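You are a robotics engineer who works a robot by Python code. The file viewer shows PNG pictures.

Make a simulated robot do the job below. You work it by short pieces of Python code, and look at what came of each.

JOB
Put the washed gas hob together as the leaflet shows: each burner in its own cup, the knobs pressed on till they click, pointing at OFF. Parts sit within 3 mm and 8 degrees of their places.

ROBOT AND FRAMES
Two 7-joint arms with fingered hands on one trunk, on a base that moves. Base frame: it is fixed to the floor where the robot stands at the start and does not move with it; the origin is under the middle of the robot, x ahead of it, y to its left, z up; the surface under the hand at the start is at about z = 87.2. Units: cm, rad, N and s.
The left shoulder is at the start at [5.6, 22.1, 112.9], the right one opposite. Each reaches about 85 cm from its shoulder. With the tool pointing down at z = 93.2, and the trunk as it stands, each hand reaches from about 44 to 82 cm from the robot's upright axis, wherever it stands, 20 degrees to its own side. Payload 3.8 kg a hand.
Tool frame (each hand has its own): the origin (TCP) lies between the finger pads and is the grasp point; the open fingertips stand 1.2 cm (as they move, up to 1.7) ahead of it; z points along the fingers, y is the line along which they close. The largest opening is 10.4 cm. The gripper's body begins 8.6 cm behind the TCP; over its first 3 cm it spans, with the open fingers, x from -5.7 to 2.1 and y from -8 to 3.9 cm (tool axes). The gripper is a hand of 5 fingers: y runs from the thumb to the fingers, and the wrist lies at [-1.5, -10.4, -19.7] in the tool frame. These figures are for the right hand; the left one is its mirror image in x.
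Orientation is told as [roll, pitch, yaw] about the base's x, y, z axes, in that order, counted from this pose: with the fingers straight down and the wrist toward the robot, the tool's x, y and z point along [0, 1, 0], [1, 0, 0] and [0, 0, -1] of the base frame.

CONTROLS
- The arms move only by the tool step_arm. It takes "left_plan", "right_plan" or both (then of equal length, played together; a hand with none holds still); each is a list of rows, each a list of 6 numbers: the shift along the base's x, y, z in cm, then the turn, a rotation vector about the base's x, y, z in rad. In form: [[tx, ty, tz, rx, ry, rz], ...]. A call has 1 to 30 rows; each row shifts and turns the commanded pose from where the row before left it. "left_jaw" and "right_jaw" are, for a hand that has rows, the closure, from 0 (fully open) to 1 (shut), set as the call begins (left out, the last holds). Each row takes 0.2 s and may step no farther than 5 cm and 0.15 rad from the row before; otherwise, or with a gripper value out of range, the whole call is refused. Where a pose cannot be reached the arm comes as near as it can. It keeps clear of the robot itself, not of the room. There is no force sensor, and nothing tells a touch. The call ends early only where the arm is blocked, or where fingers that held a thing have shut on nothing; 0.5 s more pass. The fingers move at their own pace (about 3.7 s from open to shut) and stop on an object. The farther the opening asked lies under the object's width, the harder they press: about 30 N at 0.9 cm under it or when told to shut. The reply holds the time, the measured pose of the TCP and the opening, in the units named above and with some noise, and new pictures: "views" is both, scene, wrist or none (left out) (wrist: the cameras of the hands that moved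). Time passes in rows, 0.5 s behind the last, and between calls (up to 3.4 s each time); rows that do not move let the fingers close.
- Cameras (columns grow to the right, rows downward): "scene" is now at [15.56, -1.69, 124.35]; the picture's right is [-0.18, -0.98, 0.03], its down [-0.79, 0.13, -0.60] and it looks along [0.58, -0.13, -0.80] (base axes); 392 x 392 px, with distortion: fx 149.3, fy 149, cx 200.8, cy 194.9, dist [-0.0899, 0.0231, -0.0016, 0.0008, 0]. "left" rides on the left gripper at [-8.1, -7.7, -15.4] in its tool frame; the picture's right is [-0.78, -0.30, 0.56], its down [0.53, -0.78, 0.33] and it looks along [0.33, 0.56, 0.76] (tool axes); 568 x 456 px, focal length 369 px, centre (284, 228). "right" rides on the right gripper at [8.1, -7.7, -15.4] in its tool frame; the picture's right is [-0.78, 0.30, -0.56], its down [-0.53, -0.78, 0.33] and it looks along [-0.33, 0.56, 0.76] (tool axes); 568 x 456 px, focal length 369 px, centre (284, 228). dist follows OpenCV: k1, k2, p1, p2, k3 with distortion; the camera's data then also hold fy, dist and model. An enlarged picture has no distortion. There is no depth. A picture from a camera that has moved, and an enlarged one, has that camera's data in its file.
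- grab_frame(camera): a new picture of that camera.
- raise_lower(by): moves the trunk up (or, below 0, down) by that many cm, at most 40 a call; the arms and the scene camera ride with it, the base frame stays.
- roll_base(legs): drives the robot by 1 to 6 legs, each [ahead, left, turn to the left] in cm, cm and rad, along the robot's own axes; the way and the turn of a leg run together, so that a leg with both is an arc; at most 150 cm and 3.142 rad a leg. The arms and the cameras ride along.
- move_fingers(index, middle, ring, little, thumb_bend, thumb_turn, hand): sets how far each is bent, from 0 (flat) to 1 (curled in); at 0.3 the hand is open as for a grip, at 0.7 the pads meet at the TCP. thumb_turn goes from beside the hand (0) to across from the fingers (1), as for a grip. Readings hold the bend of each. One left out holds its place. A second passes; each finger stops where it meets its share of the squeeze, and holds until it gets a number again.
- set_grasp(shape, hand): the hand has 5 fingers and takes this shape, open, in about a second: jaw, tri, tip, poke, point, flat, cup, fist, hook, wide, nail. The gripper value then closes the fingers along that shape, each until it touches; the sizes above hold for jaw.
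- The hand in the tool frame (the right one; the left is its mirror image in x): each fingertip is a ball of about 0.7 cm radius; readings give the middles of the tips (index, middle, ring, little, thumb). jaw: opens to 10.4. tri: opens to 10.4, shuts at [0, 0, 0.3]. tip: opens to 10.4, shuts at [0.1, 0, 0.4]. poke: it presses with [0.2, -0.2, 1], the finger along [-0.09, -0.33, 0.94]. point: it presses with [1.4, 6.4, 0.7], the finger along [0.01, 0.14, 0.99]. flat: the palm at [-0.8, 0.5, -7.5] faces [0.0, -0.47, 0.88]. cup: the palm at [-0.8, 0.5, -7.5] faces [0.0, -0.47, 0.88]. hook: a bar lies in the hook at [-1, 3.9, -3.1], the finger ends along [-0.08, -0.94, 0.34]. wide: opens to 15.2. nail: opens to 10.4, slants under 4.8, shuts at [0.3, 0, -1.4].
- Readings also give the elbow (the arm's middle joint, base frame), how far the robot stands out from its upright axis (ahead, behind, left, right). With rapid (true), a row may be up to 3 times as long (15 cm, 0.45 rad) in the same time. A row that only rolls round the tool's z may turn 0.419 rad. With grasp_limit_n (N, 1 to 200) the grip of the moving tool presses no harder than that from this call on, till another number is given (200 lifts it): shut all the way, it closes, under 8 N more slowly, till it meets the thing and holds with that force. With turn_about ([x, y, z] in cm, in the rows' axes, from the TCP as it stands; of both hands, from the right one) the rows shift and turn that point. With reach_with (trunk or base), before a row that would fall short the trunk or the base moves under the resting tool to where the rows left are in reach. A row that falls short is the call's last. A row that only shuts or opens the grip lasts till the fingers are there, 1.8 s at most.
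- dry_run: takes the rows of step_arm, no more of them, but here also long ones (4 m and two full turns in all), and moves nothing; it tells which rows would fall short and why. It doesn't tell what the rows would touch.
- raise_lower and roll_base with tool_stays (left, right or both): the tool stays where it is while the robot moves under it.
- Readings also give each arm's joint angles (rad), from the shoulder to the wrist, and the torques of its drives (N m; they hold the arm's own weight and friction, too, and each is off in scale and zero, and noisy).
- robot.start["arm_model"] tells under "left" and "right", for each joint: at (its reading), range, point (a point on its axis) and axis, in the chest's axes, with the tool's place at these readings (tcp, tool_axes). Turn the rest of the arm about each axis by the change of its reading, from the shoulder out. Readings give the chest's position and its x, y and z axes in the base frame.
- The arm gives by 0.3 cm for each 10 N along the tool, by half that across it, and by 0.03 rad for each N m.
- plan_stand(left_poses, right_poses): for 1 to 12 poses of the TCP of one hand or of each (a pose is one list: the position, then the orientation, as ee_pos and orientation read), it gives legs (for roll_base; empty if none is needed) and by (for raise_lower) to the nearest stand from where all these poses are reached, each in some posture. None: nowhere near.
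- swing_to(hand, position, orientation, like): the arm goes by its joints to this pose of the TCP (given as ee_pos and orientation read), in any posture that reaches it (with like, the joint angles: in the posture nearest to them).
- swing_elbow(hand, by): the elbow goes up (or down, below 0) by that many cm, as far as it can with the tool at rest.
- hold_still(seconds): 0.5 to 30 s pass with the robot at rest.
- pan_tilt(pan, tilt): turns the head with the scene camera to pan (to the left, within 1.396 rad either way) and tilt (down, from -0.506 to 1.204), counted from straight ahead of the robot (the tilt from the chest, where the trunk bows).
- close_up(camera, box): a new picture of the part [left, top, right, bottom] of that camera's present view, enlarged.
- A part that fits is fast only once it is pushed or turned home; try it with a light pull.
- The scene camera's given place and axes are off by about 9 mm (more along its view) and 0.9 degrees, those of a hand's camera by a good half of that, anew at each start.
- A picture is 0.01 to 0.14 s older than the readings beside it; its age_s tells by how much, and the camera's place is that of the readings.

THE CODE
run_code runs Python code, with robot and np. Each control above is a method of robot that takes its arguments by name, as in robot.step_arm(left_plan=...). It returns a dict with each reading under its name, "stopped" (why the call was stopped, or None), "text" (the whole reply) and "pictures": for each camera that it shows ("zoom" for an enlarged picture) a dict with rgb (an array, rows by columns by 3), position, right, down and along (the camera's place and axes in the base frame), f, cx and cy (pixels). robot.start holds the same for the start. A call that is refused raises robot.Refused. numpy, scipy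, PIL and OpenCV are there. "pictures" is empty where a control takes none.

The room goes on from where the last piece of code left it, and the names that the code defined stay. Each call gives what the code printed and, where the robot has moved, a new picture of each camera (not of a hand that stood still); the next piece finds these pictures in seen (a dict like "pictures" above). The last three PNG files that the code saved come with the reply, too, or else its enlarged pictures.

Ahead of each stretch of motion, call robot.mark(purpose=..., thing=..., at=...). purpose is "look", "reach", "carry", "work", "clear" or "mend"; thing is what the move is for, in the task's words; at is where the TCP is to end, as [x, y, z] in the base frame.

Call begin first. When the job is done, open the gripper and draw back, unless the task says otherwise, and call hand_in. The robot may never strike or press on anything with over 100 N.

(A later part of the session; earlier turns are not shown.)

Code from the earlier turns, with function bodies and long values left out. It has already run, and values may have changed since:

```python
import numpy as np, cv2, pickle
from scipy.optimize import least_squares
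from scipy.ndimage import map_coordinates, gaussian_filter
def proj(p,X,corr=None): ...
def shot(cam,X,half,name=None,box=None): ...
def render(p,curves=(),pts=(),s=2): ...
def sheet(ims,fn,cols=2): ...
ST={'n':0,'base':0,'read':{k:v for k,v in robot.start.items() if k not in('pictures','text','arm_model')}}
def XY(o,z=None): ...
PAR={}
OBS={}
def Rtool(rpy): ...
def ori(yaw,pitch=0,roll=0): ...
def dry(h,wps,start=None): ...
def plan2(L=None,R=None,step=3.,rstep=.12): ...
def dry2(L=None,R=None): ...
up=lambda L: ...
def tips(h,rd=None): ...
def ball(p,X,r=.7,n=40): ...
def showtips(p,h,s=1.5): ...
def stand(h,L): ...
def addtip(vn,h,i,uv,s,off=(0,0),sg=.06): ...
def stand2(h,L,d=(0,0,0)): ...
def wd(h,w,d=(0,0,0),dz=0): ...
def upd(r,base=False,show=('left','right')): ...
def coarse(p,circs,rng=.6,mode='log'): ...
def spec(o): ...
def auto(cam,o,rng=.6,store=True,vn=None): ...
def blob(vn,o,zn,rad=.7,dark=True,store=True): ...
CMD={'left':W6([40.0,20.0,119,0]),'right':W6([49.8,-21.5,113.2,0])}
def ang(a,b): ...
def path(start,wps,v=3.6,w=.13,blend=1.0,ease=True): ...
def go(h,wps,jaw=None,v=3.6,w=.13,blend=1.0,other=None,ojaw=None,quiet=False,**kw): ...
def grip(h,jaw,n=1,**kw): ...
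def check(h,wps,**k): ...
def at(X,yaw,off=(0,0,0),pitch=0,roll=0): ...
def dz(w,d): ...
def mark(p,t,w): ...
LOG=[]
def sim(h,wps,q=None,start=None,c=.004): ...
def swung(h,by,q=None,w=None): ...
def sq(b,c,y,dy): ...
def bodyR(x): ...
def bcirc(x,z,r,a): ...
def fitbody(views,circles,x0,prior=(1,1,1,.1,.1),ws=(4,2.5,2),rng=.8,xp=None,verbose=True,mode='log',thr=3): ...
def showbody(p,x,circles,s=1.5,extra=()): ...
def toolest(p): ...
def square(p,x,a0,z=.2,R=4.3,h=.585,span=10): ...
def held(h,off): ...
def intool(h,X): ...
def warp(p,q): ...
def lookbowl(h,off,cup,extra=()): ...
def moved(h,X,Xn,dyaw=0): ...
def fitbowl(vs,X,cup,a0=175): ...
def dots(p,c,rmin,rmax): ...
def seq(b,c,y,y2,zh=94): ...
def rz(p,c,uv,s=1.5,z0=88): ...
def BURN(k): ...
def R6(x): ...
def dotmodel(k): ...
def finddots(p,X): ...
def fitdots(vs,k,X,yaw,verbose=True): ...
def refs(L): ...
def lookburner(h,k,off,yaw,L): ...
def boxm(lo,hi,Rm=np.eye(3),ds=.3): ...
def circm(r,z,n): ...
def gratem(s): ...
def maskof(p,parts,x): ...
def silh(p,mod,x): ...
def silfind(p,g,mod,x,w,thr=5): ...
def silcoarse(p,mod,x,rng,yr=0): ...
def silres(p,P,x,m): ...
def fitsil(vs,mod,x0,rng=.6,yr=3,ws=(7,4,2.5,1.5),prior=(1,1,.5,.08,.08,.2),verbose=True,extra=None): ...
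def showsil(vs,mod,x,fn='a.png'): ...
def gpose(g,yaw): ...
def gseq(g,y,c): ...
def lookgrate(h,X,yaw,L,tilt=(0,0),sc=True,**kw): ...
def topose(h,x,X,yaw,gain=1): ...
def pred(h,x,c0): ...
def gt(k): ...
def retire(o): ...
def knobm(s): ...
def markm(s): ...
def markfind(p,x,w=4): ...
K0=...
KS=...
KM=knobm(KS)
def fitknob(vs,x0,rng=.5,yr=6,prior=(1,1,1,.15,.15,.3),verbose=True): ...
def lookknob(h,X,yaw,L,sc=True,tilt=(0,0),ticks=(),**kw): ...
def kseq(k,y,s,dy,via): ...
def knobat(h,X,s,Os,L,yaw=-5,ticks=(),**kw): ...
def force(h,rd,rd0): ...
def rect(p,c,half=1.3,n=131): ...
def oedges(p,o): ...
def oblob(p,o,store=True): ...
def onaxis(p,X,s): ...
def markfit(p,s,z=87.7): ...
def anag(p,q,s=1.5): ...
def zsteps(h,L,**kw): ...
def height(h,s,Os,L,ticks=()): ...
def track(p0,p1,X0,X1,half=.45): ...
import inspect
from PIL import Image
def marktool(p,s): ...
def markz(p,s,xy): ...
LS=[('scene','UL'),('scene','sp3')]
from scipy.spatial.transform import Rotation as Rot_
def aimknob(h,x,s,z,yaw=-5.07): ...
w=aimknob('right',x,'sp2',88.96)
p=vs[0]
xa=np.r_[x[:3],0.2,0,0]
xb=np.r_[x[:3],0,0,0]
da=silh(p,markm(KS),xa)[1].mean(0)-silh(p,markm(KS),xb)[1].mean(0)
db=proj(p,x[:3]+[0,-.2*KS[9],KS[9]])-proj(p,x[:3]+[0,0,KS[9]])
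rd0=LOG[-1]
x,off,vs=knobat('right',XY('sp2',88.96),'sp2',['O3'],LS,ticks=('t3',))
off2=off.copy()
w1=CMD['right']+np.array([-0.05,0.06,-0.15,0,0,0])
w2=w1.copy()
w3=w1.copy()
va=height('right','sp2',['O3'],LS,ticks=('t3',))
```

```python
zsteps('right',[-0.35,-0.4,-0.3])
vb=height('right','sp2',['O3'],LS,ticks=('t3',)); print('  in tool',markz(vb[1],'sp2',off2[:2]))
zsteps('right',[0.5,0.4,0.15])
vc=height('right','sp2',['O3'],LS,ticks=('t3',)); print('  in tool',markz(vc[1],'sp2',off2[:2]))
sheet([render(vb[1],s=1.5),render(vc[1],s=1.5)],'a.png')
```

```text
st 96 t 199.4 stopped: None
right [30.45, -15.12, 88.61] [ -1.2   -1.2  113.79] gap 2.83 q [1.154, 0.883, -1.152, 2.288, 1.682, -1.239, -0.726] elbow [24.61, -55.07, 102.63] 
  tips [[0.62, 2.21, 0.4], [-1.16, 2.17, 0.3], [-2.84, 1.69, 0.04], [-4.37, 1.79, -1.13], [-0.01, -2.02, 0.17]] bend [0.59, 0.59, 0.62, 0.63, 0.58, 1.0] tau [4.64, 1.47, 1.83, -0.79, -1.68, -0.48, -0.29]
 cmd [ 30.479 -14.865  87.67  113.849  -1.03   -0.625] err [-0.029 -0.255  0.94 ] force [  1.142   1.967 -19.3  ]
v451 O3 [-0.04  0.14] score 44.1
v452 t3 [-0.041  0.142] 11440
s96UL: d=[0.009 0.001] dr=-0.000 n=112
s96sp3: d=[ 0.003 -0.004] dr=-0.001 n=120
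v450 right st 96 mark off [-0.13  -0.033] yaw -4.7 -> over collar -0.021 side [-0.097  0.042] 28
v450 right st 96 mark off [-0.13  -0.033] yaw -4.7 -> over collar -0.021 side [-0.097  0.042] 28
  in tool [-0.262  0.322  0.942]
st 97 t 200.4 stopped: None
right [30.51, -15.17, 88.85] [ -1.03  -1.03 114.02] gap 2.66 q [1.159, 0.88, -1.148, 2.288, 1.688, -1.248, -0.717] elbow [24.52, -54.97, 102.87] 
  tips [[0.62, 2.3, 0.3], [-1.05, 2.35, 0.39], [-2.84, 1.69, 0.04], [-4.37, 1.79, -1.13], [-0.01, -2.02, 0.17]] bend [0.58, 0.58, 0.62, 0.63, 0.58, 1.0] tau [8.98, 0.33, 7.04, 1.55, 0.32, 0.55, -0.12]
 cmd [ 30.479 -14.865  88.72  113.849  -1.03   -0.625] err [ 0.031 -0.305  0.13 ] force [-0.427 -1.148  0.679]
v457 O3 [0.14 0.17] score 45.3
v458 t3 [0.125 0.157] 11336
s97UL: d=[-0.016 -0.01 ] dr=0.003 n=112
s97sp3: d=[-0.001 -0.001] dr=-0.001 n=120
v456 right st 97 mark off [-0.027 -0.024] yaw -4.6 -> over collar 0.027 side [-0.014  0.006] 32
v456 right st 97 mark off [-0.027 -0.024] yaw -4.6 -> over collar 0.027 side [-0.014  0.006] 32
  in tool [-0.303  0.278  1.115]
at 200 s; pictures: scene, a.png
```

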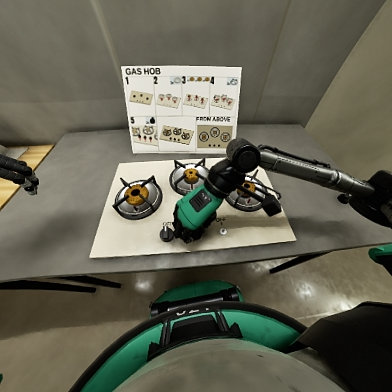

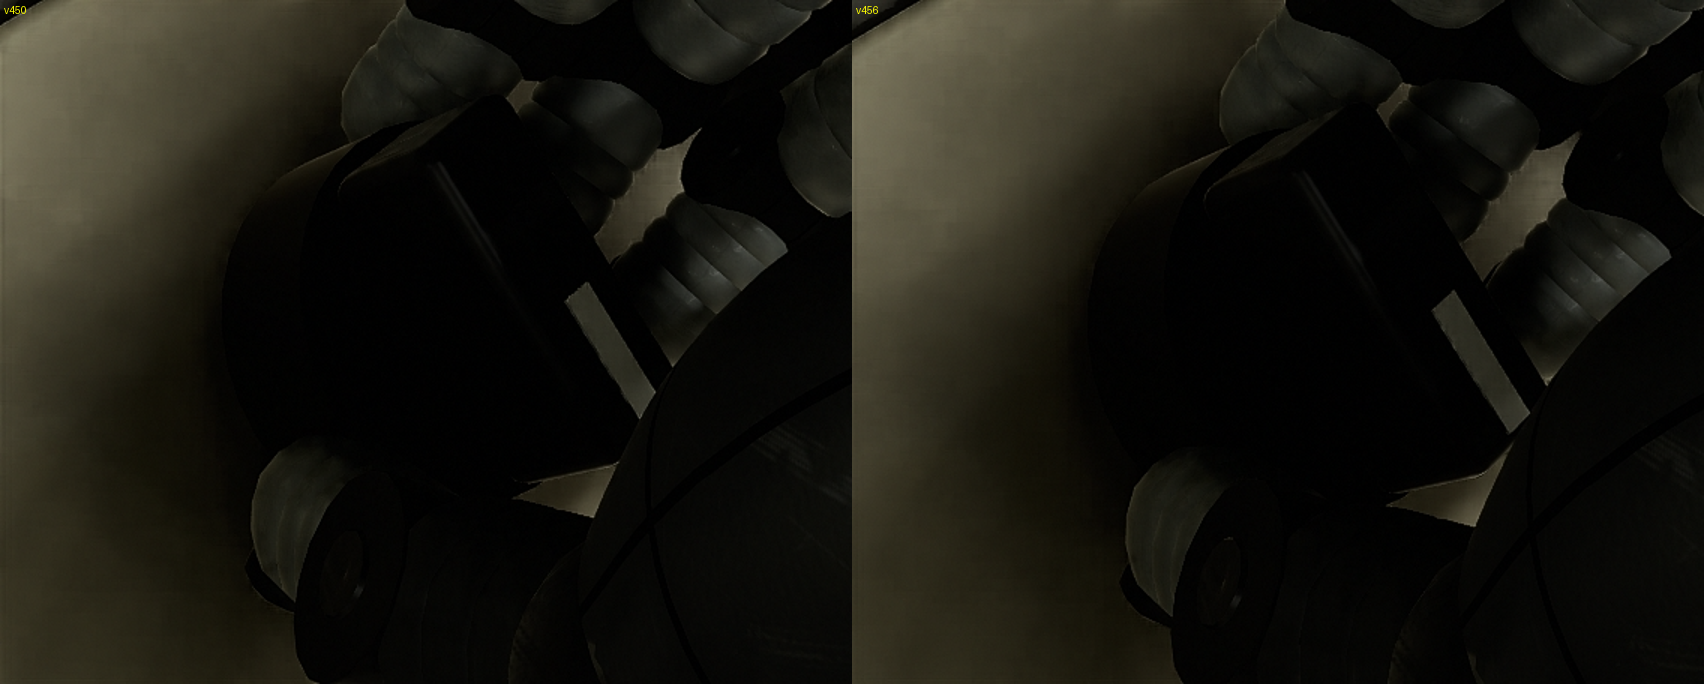

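```python
zsteps('right',[0.13])
vd=height('right','sp2',['O3'],LS,ticks=('t3',)); print('  in tool',markz(vd[1],'sp2',off2[:2]))
def bright(p,g=.45):
    q=dict(p); q['rgb']=(255*(p['rgb']/255.)**g).astype(np.uint8); return q
sheet([render(bright(v[0]),s=1.7) for v in (va,vb,vc,vd)],'a.png')
```

```text
st 98 t 201.1 stopped: None
right [30.5, -15.14, 88.86] [ -1.03  -1.03 114.02] gap 2.84 q [1.159, 0.878, -1.148, 2.288, 1.688, -1.248, -0.717] elbow [24.52, -54.97, 102.87] 
  tips [[0.71, 2.19, 0.4], [-1.05, 2.16, 0.4], [-2.81, 1.52, 0.1], [-4.25, 1.65, -1.19], [-0.01, -2.02, 0.17]] bend [0.59, 0.58, 0.64, 0.64, 0.58, 1.0] tau [9.57, -0.31, 7.56, 2.22, 0.6, 0.72, -0.15]
 cmd [ 30.479 -14.865  88.85  113.849  -1.03   -0.625] err [ 0.021 -0.275  0.01 ] force [-1.246 -0.66   3.452]
v463 O3 [0.13 0.16] score 43.5
v464 t3 [0.116 0.144] 11326
s98UL: d=[-0.008 -0.011] dr=0.004 n=112
s98sp3: d=[ 0.003 -0.007] dr=-0.001 n=120
v462 right st 98 mark off [-0.025 -0.028] yaw -4.5 -> over collar 0.021 side [-0.011  0.005] 32
v462 right st 98 mark off [-0.025 -0.028] yaw -4.5 -> over collar 0.021 side [-0.011  0.005] 32
  in tool [-0.317  0.263  1.165]
at 201 s; pictures: scene, a.png
```

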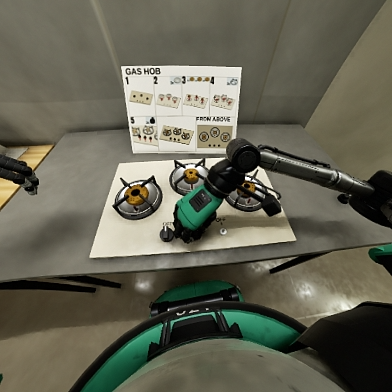

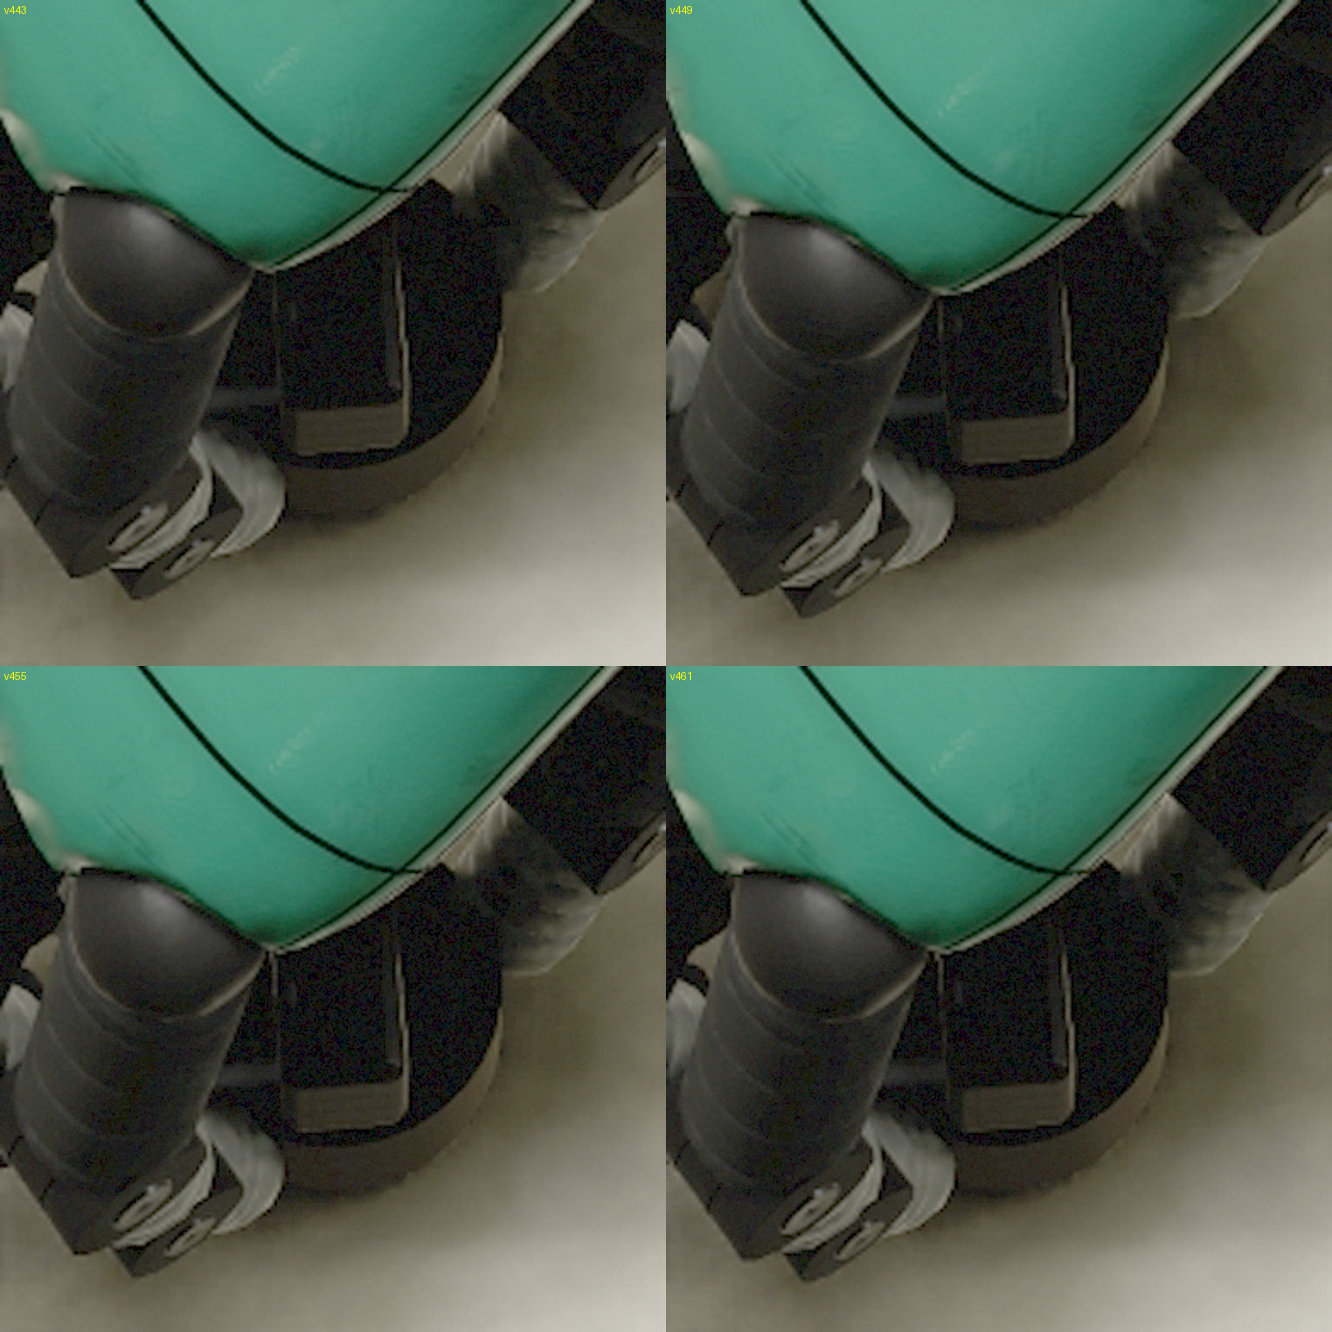

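```python
c=CMD['right']; R=Rtool(ori(*c[3:])); t=np.array(ST['read']['right_ee_pos'])
print('k1 in tool',R.T@(XY('sp1',87.63)-t),KS)
w3=at(K0['k3'][:3],27,(-.27,0.05,1.25)); print(w3)
wpsR=[np.r_[c[:2],c[2]+4.5,c[3],0,0],np.array([38,-42,96,85,0,0.]),dz(w3,5.5)+[0,0,0,0,0,0],dz(w3,4.2)]
print(check('right',wpsR)); print(sim('right',wpsR))
wpsR2=[np.r_[c[:2],c[2]+4.5,c[3],0,0],np.array([38,-42,96,85,0,0.]),dz(w3,4.4)]
print(check('right',wpsR2))
p=shot('scene',(XY('sp1',89.5)+XY('sp2',89.5))/2,5); q=shot('left',XY('sp1',89),6)
sheet([render(bright(p,.6),s=1.7),render(q,s=1.5)],'a.png')
```

```text
k1 in tool [-3.842  6.802  1.394] [1.793 1.315 2.768 1.619 0.624 0.084 0.19  1.491 0.171 2.841]
[ 33.485 -67.114  87.27   27.      0.      0.   ]
every row is in reach
True
[ 30.5 -14.9  93.4 113.8] q [ 1.26  0.84 -1.09  2.29  1.78 -1.33 -0.63] err 0.0 elbow [ 26. -54. 104.] clear 15.9
[ 38. -42.  96.  85.] q [ 1.12  1.66 -0.9   2.06  2.22 -1.3  -1.13] err 0.0 elbow [  7. -63. 115.] clear 17.6
[ 33.5 -67.1  92.8  27. ] q [ 1.2   2.14 -1.32  1.81  2.38 -0.91 -1.06] err 0.0 elbow [ -4. -60. 120.] clear 31.0
[ 33.5 -67.1  91.5  27. ] q [ 1.21  2.12 -1.35  1.8   2.37 -0.89 -1.08] err 0.0 elbow [ -4. -60. 120.] clear 40.1
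[ 1.21   2.125 -1.355  1.804  2.37  -0.888 -1.078]
every row is in reach
True
at 201 s; pictures: scene, a.png
```

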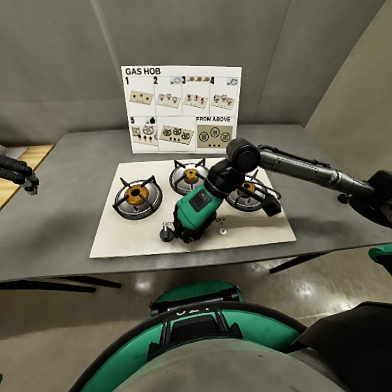

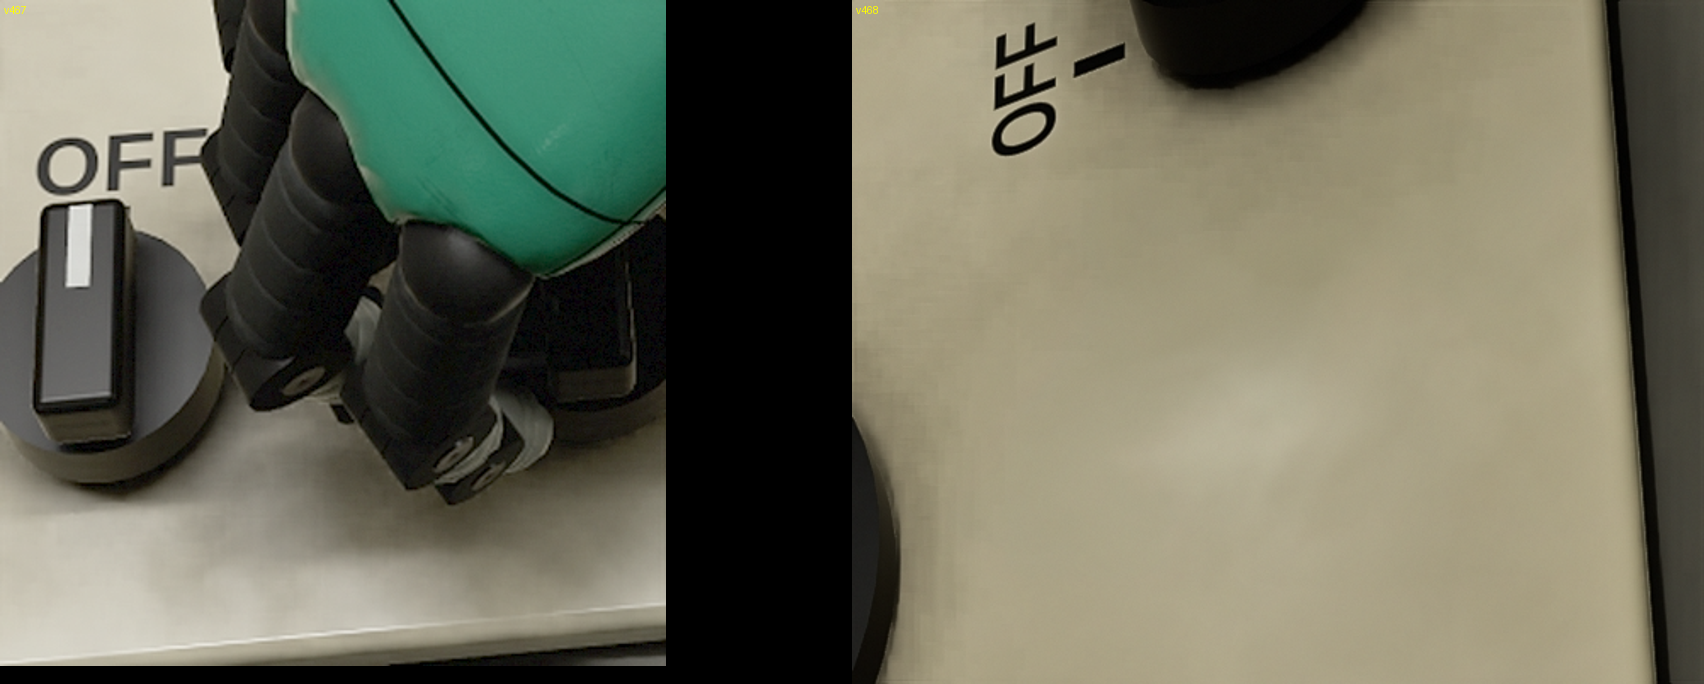

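```python
mark('clear','middle knob',wpsR2[0])
zsteps('right',[-0.12,0,0],right_jaw=1-4.8/10.4)
assert ST['read']['right_finger_gap']>4.1
mark('reach','right knob',w3)
go('right',wpsR2,v=[1.8,3.6,3.4])
LS=[('scene','sp3'),('scene','UM'),('scene','UL'),('scene','US')]
x3,off,vs=lookknob('right',K0['k3'][:3],np.degrees(K0['k3'][5]),LS,sc=False,yr=10)
print(x3,np.degrees(x3[3:]),off)
ims=[render(vs[0],pts=[silh(vs[0],KM,x3)[1],silh(vs[0],markm(KS),x3)[1]],s=1.5)]
for s in ('sp1','sp2'):
    p=shot('scene',XY(s,88.8),3.4); y=markfit(p,s); ims.append(render(p,pts=[silh(p,KM,y)[1],silh(p,markm(KS),y)[1]],s=1.7))
sheet(ims,'a.png')
```

```text
st 99 t 202.2 stopped: None
right [30.57, -15.06, 88.86] [ -1.03  -0.92 113.9 ] gap 4.6 q [1.161, 0.878, -1.148, 2.29, 1.688, -1.25, -0.716] elbow [24.64, -55.13, 102.76] 
  tips [[0.54, 3.12, 0.31], [-1.26, 3.13, 0.47], [-2.79, 2.93, 0.1], [-4.31, 3.22, -1.15], [-0.01, -3.13, 0.31]] bend [0.52, 0.52, 0.53, 0.52, 0.55, 1.0] tau [8.64, -0.37, 6.95, 1.97, 0.52, 0.63, -0.11]
 cmd [ 30.479 -14.865  88.73  113.849  -1.03   -0.625] err [ 0.091 -0.195  0.13 ] force [-1.387  0.292  0.603]
st 100 t 206.8 stopped: None
right [33.44, -67.22, 91.72] [ 0.11 -0.17 27.04] gap 4.81 q [1.14, 2.135, -1.314, 1.798, 2.428, -0.874, -1.112] elbow [-3.87, -60.23, 120.91] 
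  tips [[0.54, 3.12, 0.31], [-1.15, 3.14, 0.29], [-2.76, 3.1, -0.01], [-4.22, 3.43, -1.19], [0.0, -3.2, 0.28]] bend [0.51, 0.52, 0.52, 0.51, 0.5, 1.0] tau [2.09, 6.17, 8.09, -3.16, 0.51, 0.35, -0.14]
  right cmd [ 33.485 -67.114  91.67   27.      0.      0.   ] err [-0.045 -0.106  0.05 ] rows 21
NOTE ["right joints allow a turn about the tool's z of: [0.873, -1.571]"]
s100sp3: d=[0.007 0.007] dr=0.000 n=120
s100UM: d=[0.008 0.007] dr=0.001 n=111
s100UL: d=[0.016 0.016] dr=-0.001 n=112
s100US: d=[0.008 0.009] dr=0.001 n=120
  v469 right [ 33.649 -67.303  85.988] [  0.069   0.079 -93.031] 98 32 rms 0.47
tool est-cmd [ 0.017 -0.058  0.04 ] in tool [-0.214  0.047  5.723]
[ 33.65  -67.303  85.986   0.002   0.002  -1.624] [  0.092   0.087 -93.041] [-0.214  0.047  5.723]
v474 scene st 100 mark off [-0.031 -0.015] yaw -4.0 -> over collar -0.014 side [ 0.001 -0.003] 32
v475 scene st 100 mark off [-0.031  0.005] yaw -5.3 -> over collar -0.016 side [0.    0.001] 32
at 207 s; pictures: scene, right, a.png
```

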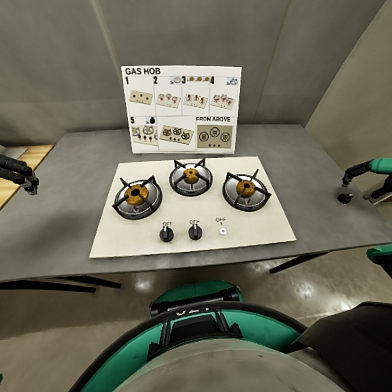

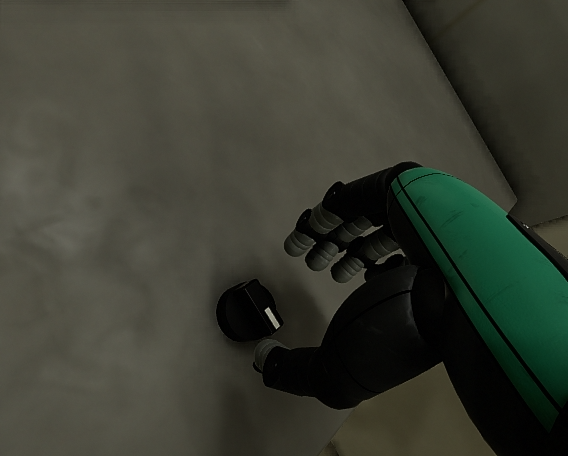

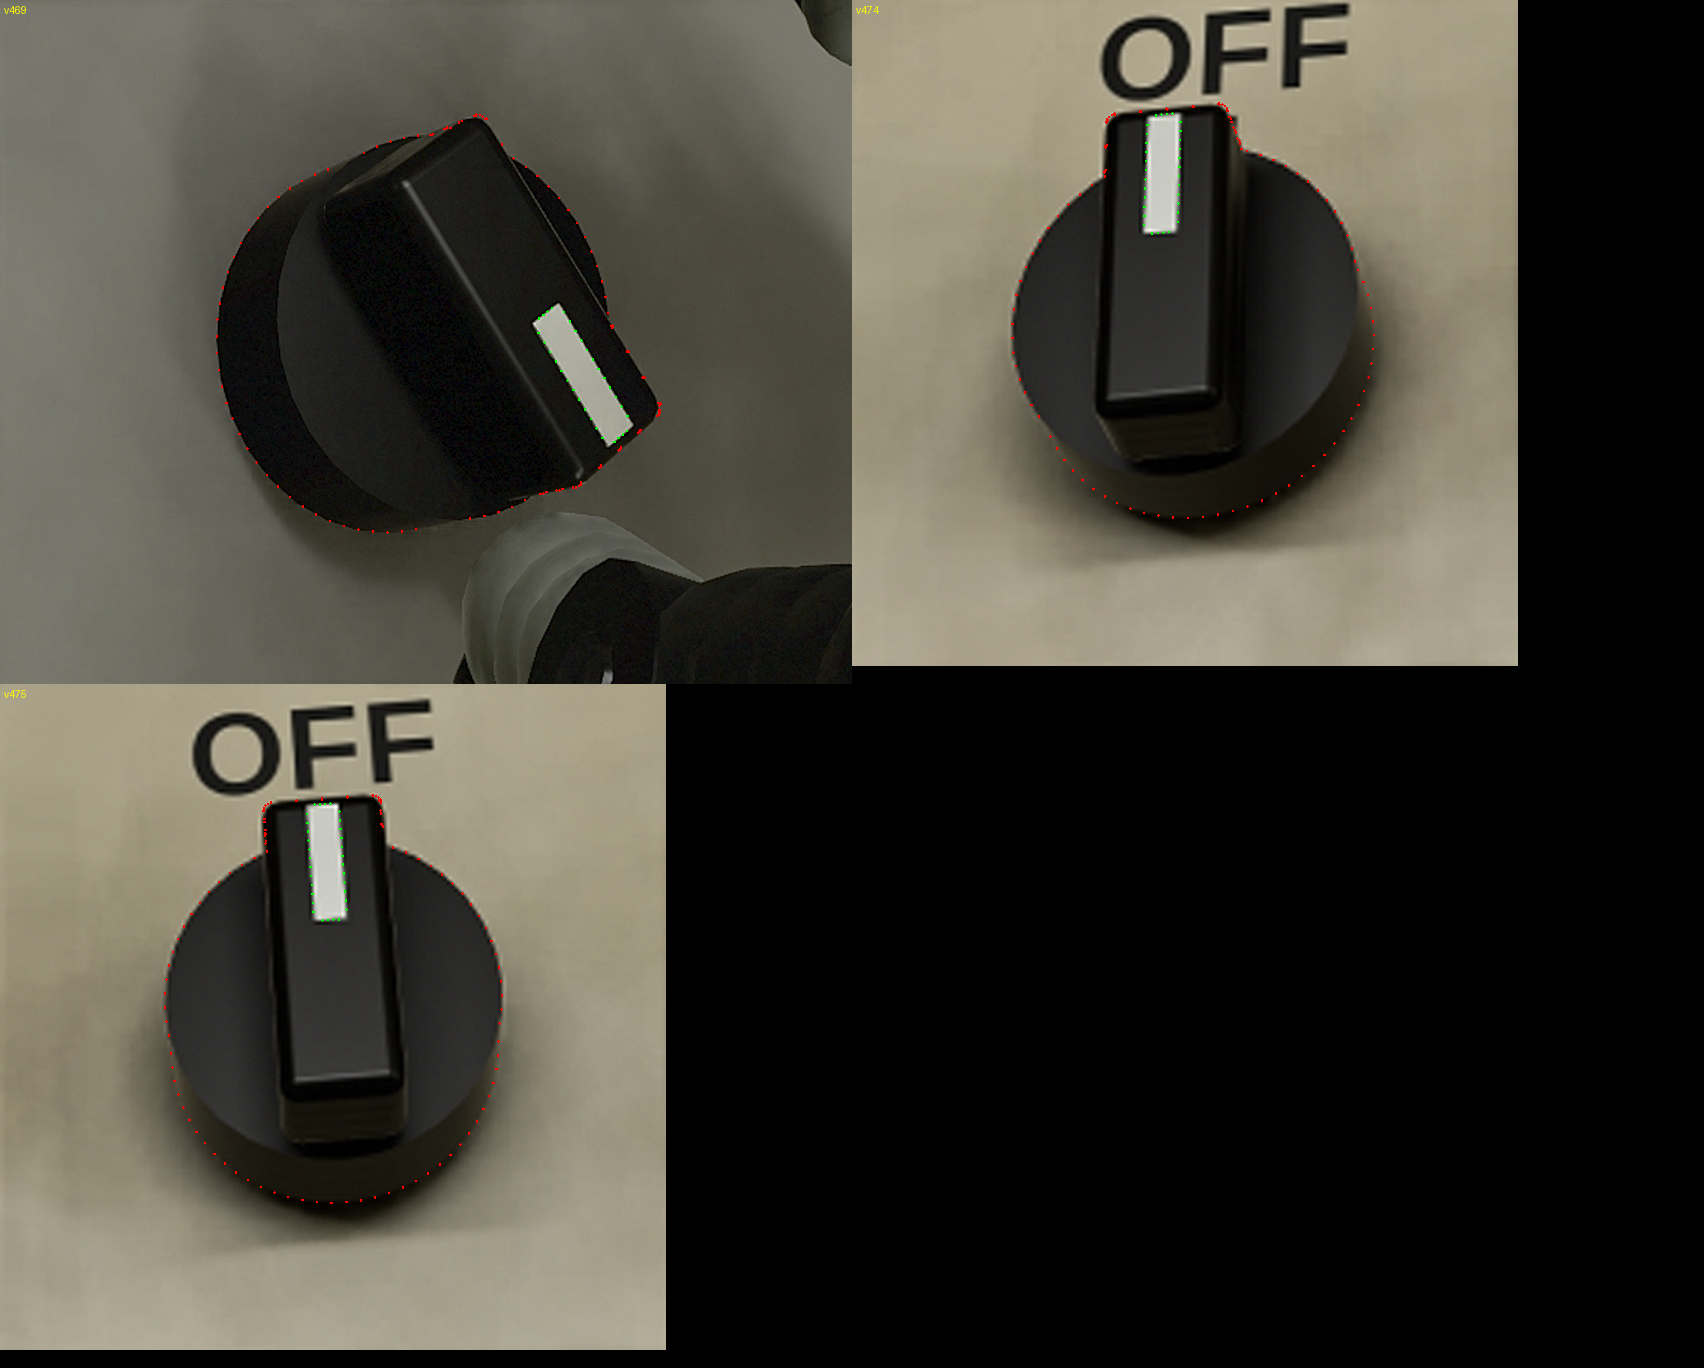

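```python
pOFF=shot('scene',XY('t3',87.2)+[.8,0,0],2.5)
wr=dz(CMD['right'],-4.46)
mark('reach','right knob',wr)
go('right',[wr],v=1.4)
grip('right',1-2.0/10.4,1,grasp_limit_n=30)
x,off,vs=lookknob('right',x3[:3]+[.25,.12,0.03],-93,LS,sc=False,yr=15)
print(x,np.degrees(x[3:]),off)
sheet([render(vs[0],pts=[silh(vs[0],KM,x)[1],silh(vs[0],markm(KS),x)[1]],s=1.5),render(pOFF,s=1.7)],'a.png')
```

```text
st 101 t 208.2 stopped: None
right [33.41, -67.29, 87.2] [ 0.23 -0.11 27.04] gap 4.81 q [1.155, 2.08, -1.429, 1.78, 2.433, -0.789, -1.182] elbow [-3.19, -60.83, 119.75] 
  tips [[0.54, 3.12, 0.31], [-1.15, 3.14, 0.29], [-2.76, 3.1, -0.01], [-4.22, 3.43, -1.19], [0.0, -3.2, 0.28]] bend [0.51, 0.52, 0.52, 0.51, 0.5, 1.0] tau [2.41, 5.74, 8.01, -2.23, 0.61, 0.42, -0.18]
  right cmd [ 33.485 -67.114  87.21   27.      0.      0.   ] err [-0.075 -0.176 -0.01 ] rows 6
NOTE ["right joints allow a turn about the tool's z of: [1.047, -2.094]"]
st 102 t 209.5 stopped: None
right [33.43, -67.28, 87.24] [ 0.17 -0.11 27.04] gap 2.65 q [1.155, 2.082, -1.429, 1.78, 2.433, -0.789, -1.182] elbow [-3.19, -60.83, 119.75] 
  tips [[0.57, 2.24, 0.43], [-1.22, 2.18, 0.38], [-2.91, 1.63, 0.05], [-4.18, 1.85, -1.18], [0.0, -1.85, 0.15]] bend [0.58, 0.58, 0.63, 0.63, 0.59, 1.0] tau [2.28, 5.49, 7.67, -2.13, 0.45, 0.28, -0.14]
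  err [-0.055 -0.166  0.03 ]
s102sp3: d=[ 0.005 -0.004] dr=-0.000 n=120
s102UM: d=[ 0.003 -0.003] dr=0.001 n=111
s102UL: d=[ 0.004 -0.003] dr=0.001 n=112
s102US: d=[ 0.005 -0.001] dr=0.002 n=120
  v477 right [ 33.876 -67.467  86.108] [  0.309   2.101 -90.604] 82 32 rms 0.54
tool est-cmd [ 0.011 -0.208  0.149] in tool [-0.307  0.272  1.257]
[ 33.879 -67.469  86.102   0.005   0.037  -1.581] [  0.296   2.129 -90.571] [-0.307  0.272  1.257]
at 210 s; pictures: scene, right, a.png
```

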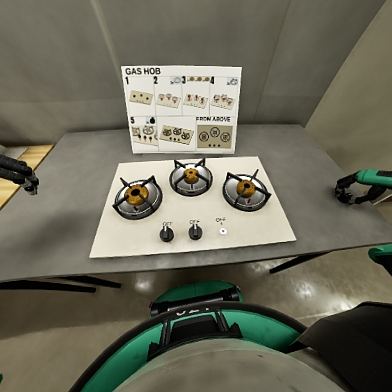

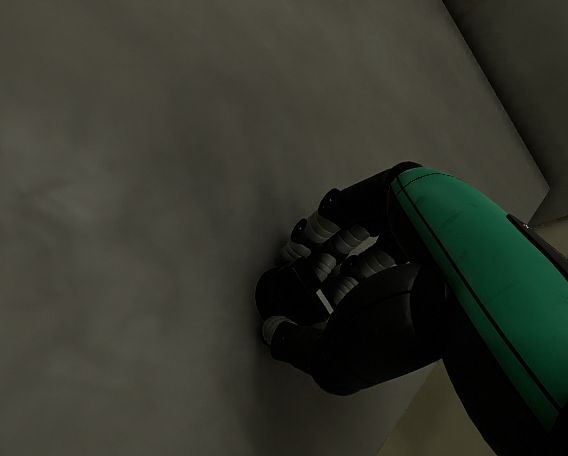

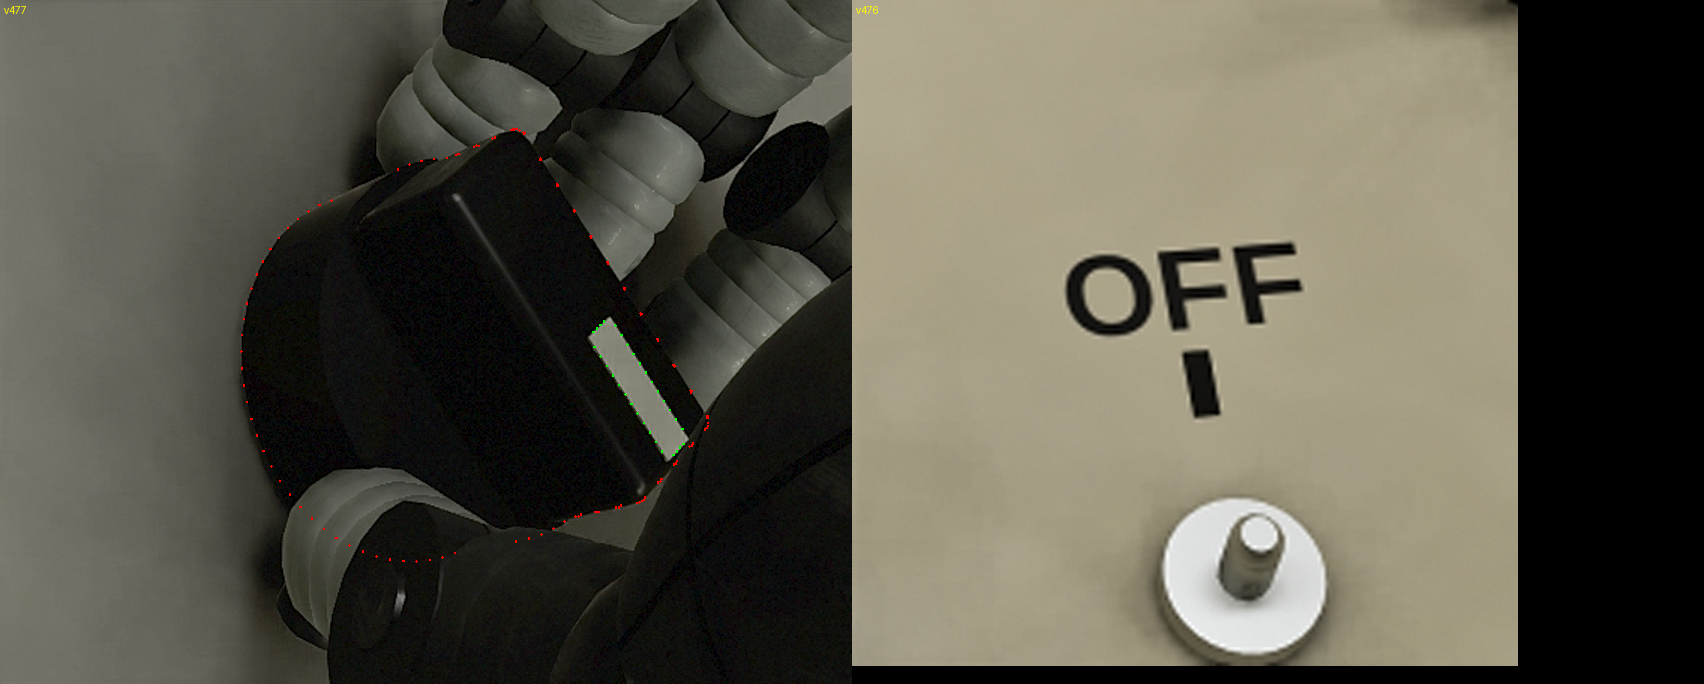

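```python
off3=np.array([-0.37,0.21,1.235])
wp=at(XY('sp3',89.2),111.5,off3,pitch=-1.0,roll=-0.6)+np.array([0.12,0.29,-0.11,0,0,0]); print(wp)
wps=[dz(CMD['right'],5),np.array([37,-45,96,80,0,0.]),dz(wp,3.8),wp]
assert check('right',wps); sim('right',wps)
mark('carry','right knob',wp)
go('right',wps,v=[1.8,3.6,3.6,1.2])
rd0=LOG[-1]
p=shot('scene',XY('sp3',89),12); q=shot('right',XY('sp3',88),6)
sheet([render(p,s=1.7),render(q,s=1.5)],'b.png')
```

```text
[ 29.772 -22.345  90.317 111.5    -1.     -0.6  ]
every row is in reach
[ 33.5 -67.1  92.2  27. ] q [ 1.17  2.14 -1.32  1.8   2.4  -0.89 -1.08] err 0.0 elbow [ -4. -60. 121.] clear 39.7
[ 37. -45.  96.  80.] q [ 1.28  1.76 -1.08  2.06  2.25 -1.28 -1.16] err 0.0 elbow [  5. -63. 115.] clear 31.5
[ 29.8 -22.3  94.1 111.5] q [ 1.3   1.2  -1.1   2.39  1.99 -1.26 -0.84] err 0.0 elbow [ 19. -60. 109.] clear 21.5
[ 29.8 -22.3  90.3 111.5] q [ 1.23  1.21 -1.16  2.39  1.9  -1.2  -0.89] err 0.0 elbow [ 19. -60. 108.] clear 20.5
st 103 t 214.4 stopped: None
right [29.79, -22.59, 90.29] [ -0.52  -1.09 111.5 ] gap 2.66 q [1.087, 1.183, -1.012, 2.386, 1.869, -1.25, -0.874] elbow [18.28, -59.99, 106.05] 
  tips [[0.64, 2.05, 0.41], [-1.07, 2.19, 0.33], [-2.91, 1.63, 0.05], [-4.18, 1.85, -1.18], [-0.07, -2.13, 0.32]] bend [0.6, 0.59, 0.63, 0.63, 0.59, 1.0] tau [7.55, 1.8, 7.12, 1.24, 0.7, 0.54, -0.13]
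  right cmd [ 29.772 -22.345  90.317 111.5    -1.     -0.6  ] err [ 0.018 -0.245 -0.027] rows 22
NOTE ["right joints allow a turn about the tool's z of: [0.349, -2.967]"]
at 214 s; pictures: scene, right, b.png
```

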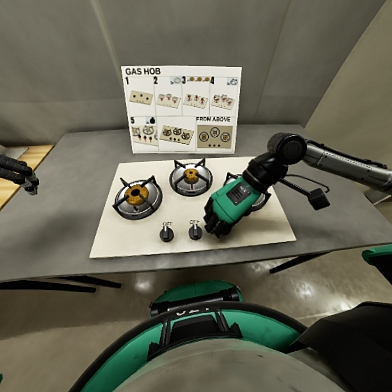

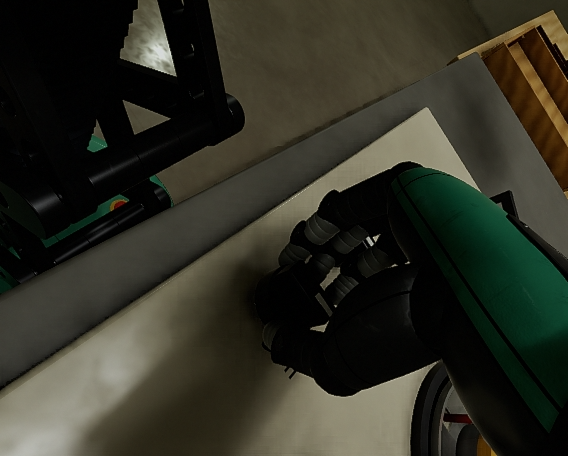

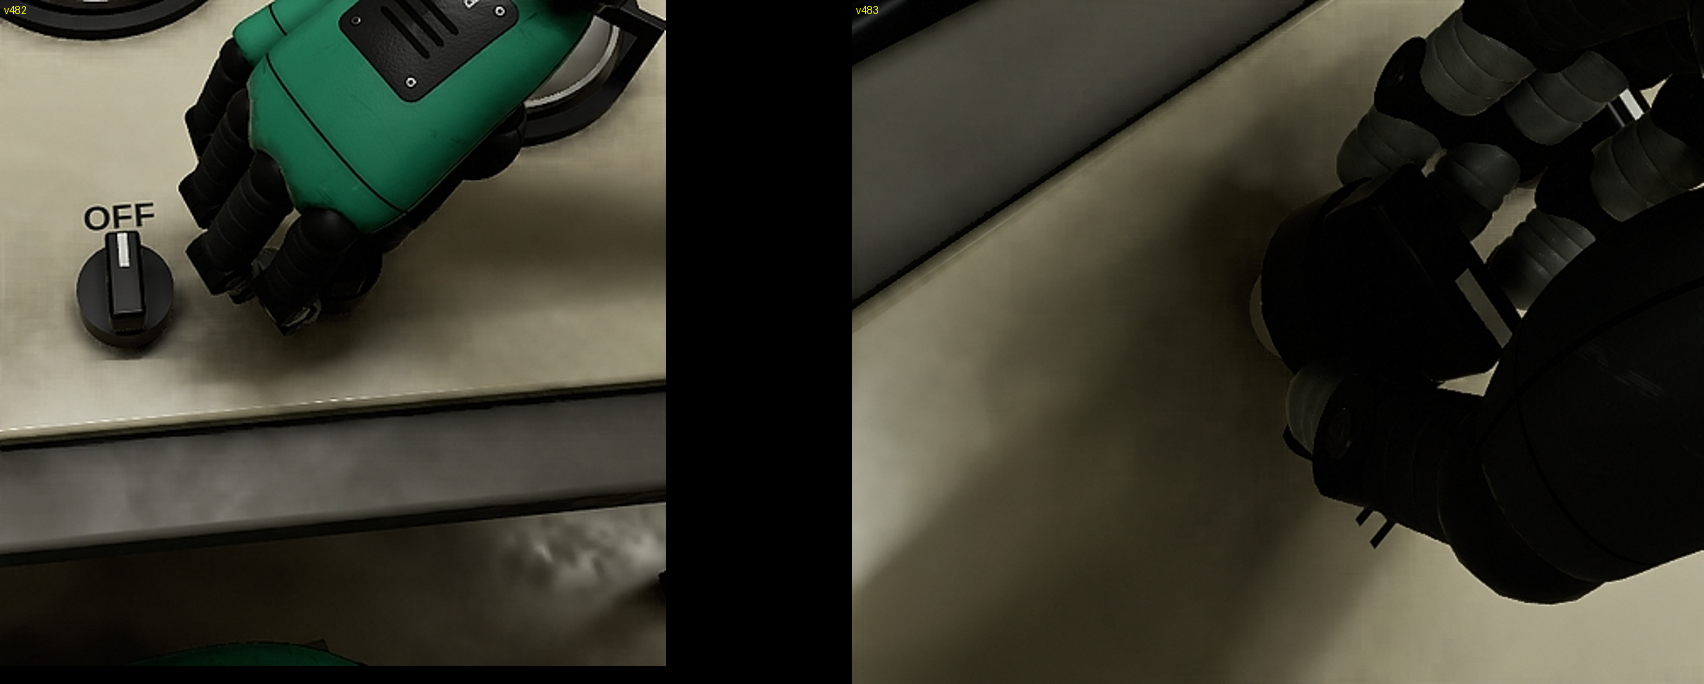

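```python
LS=[('scene','UL'),('scene','US')]
oblob(shot('scene',XY('O2',87.2),2),'O2'); oblob(shot('scene',XY('O1',87.2),2),'O1')
refs(LS)
Fc=XY('t3')+np.array([1.1,-1.1]); 
q=shot('right',np.r_[Fc,87.2],1.5)
A=rect(pOFF,Fc); B=rect(q,Fc); print(A.shape,A.max(),B.max(),Fc)
im=np.hstack([A/A.max(),B/B.max()]); Image.fromarray((255*np.clip(im,0,1)).astype(np.uint8)).resize((im.shape[1]*6,im.shape[0]*6),Image.BICUBIC).save('a.png')
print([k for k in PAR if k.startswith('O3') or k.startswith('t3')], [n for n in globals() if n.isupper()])
```

```text
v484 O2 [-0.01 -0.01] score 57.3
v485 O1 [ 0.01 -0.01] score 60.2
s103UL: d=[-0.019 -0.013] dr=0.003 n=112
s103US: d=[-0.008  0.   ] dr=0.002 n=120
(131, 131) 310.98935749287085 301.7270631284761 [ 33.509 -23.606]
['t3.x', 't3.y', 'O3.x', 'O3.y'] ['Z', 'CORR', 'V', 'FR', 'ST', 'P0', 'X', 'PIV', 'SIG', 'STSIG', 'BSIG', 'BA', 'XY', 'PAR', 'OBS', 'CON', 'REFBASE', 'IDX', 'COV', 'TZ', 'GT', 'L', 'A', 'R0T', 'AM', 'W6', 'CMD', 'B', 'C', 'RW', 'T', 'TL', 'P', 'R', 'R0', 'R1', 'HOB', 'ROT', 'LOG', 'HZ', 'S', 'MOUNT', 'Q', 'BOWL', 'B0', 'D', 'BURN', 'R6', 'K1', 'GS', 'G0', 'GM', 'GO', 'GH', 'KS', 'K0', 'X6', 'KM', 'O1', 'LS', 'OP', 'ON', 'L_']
at 214 s; pictures: a.png
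```

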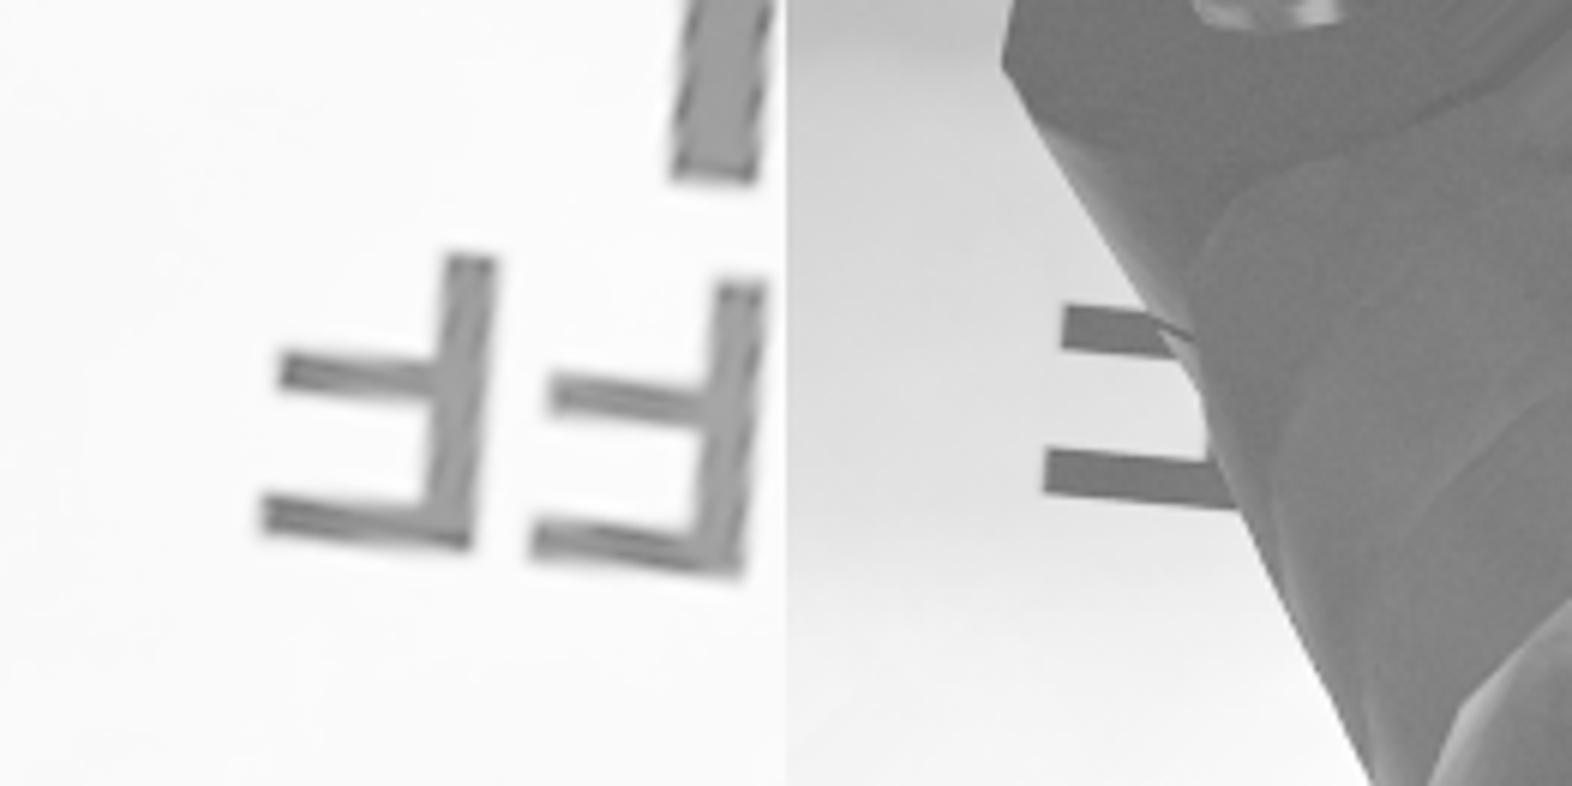

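```python
import cv2
FA=rect(pOFF,Fc)
def fblob(h):
    q=shot(h,np.r_[Fc,87.2],1.5); Bq=gaussian_filter(rect(q,Fc),.8).astype(np.float32); Tm=FA[52:96,36:55].astype(np.float32)
    m=cv2.matchTemplate(Bq,Tm,cv2.TM_CCOEFF_NORMED); mm=m[52-20:52+21,36-20:36+21]; i,j=np.unravel_index(mm.argmax(),mm.shape); d=np.array([i-20,j-20])*.02
    print(q['name'],'F3',d,mm.max().round(2))
    if mm.max()>.7: OBS[(q['name'],'t3','p')]=('p',q['name'],['t3.x','t3.y','hob.z'],proj(q,np.r_[XY('t3')+d,PAR['hob.z']]))
fblob('right')
x,off,vs=knobat('right',XY('sp3',89.15),'sp3',[],LS)
a=np.linspace(0,2*np.pi,90); print([k for k in PAR if k.startswith('col')])
cr=PAR.get('col.r',.95)
ring=lambda z:np.c_[XY('sp3')[0]+cr*np.cos(a),XY('sp3')[1]+cr*np.sin(a),z+0*a]
sheet([render(bright(vs[1]),pts=[proj(vs[1],ring(87.22)),proj(vs[1],ring(87.63))],s=2)],'b.png',cols=1)
```

```text
v489 F3 [-0.14  0.  ] 0.97
s103UL: d=[-0.002 -0.002] dr=0.004 n=112
s103US: d=[0.001 0.   ] dr=0.002 n=120
  v491 right [ 29.996 -22.336  89.049] [ 0.366  0.052 -4.069] 87 32 rms 0.57
  v490 scene [ 30.005 -22.346  89.048] [ 0.361  0.064 -4.055] 36 0 rms 0.4
KNOB [ 29.996 -22.343  89.06 ] [ 0.361  0.064 -4.056] gap [0.004 0.004] off spindle [ 0.077 -0.061] over collar 1.422 in tool [-0.361  0.144  1.295] tool est-cmd [-0.061 -0.292  0.031]
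['col.z', 'col.r']
at 214 s; pictures: a.png, b.png
```

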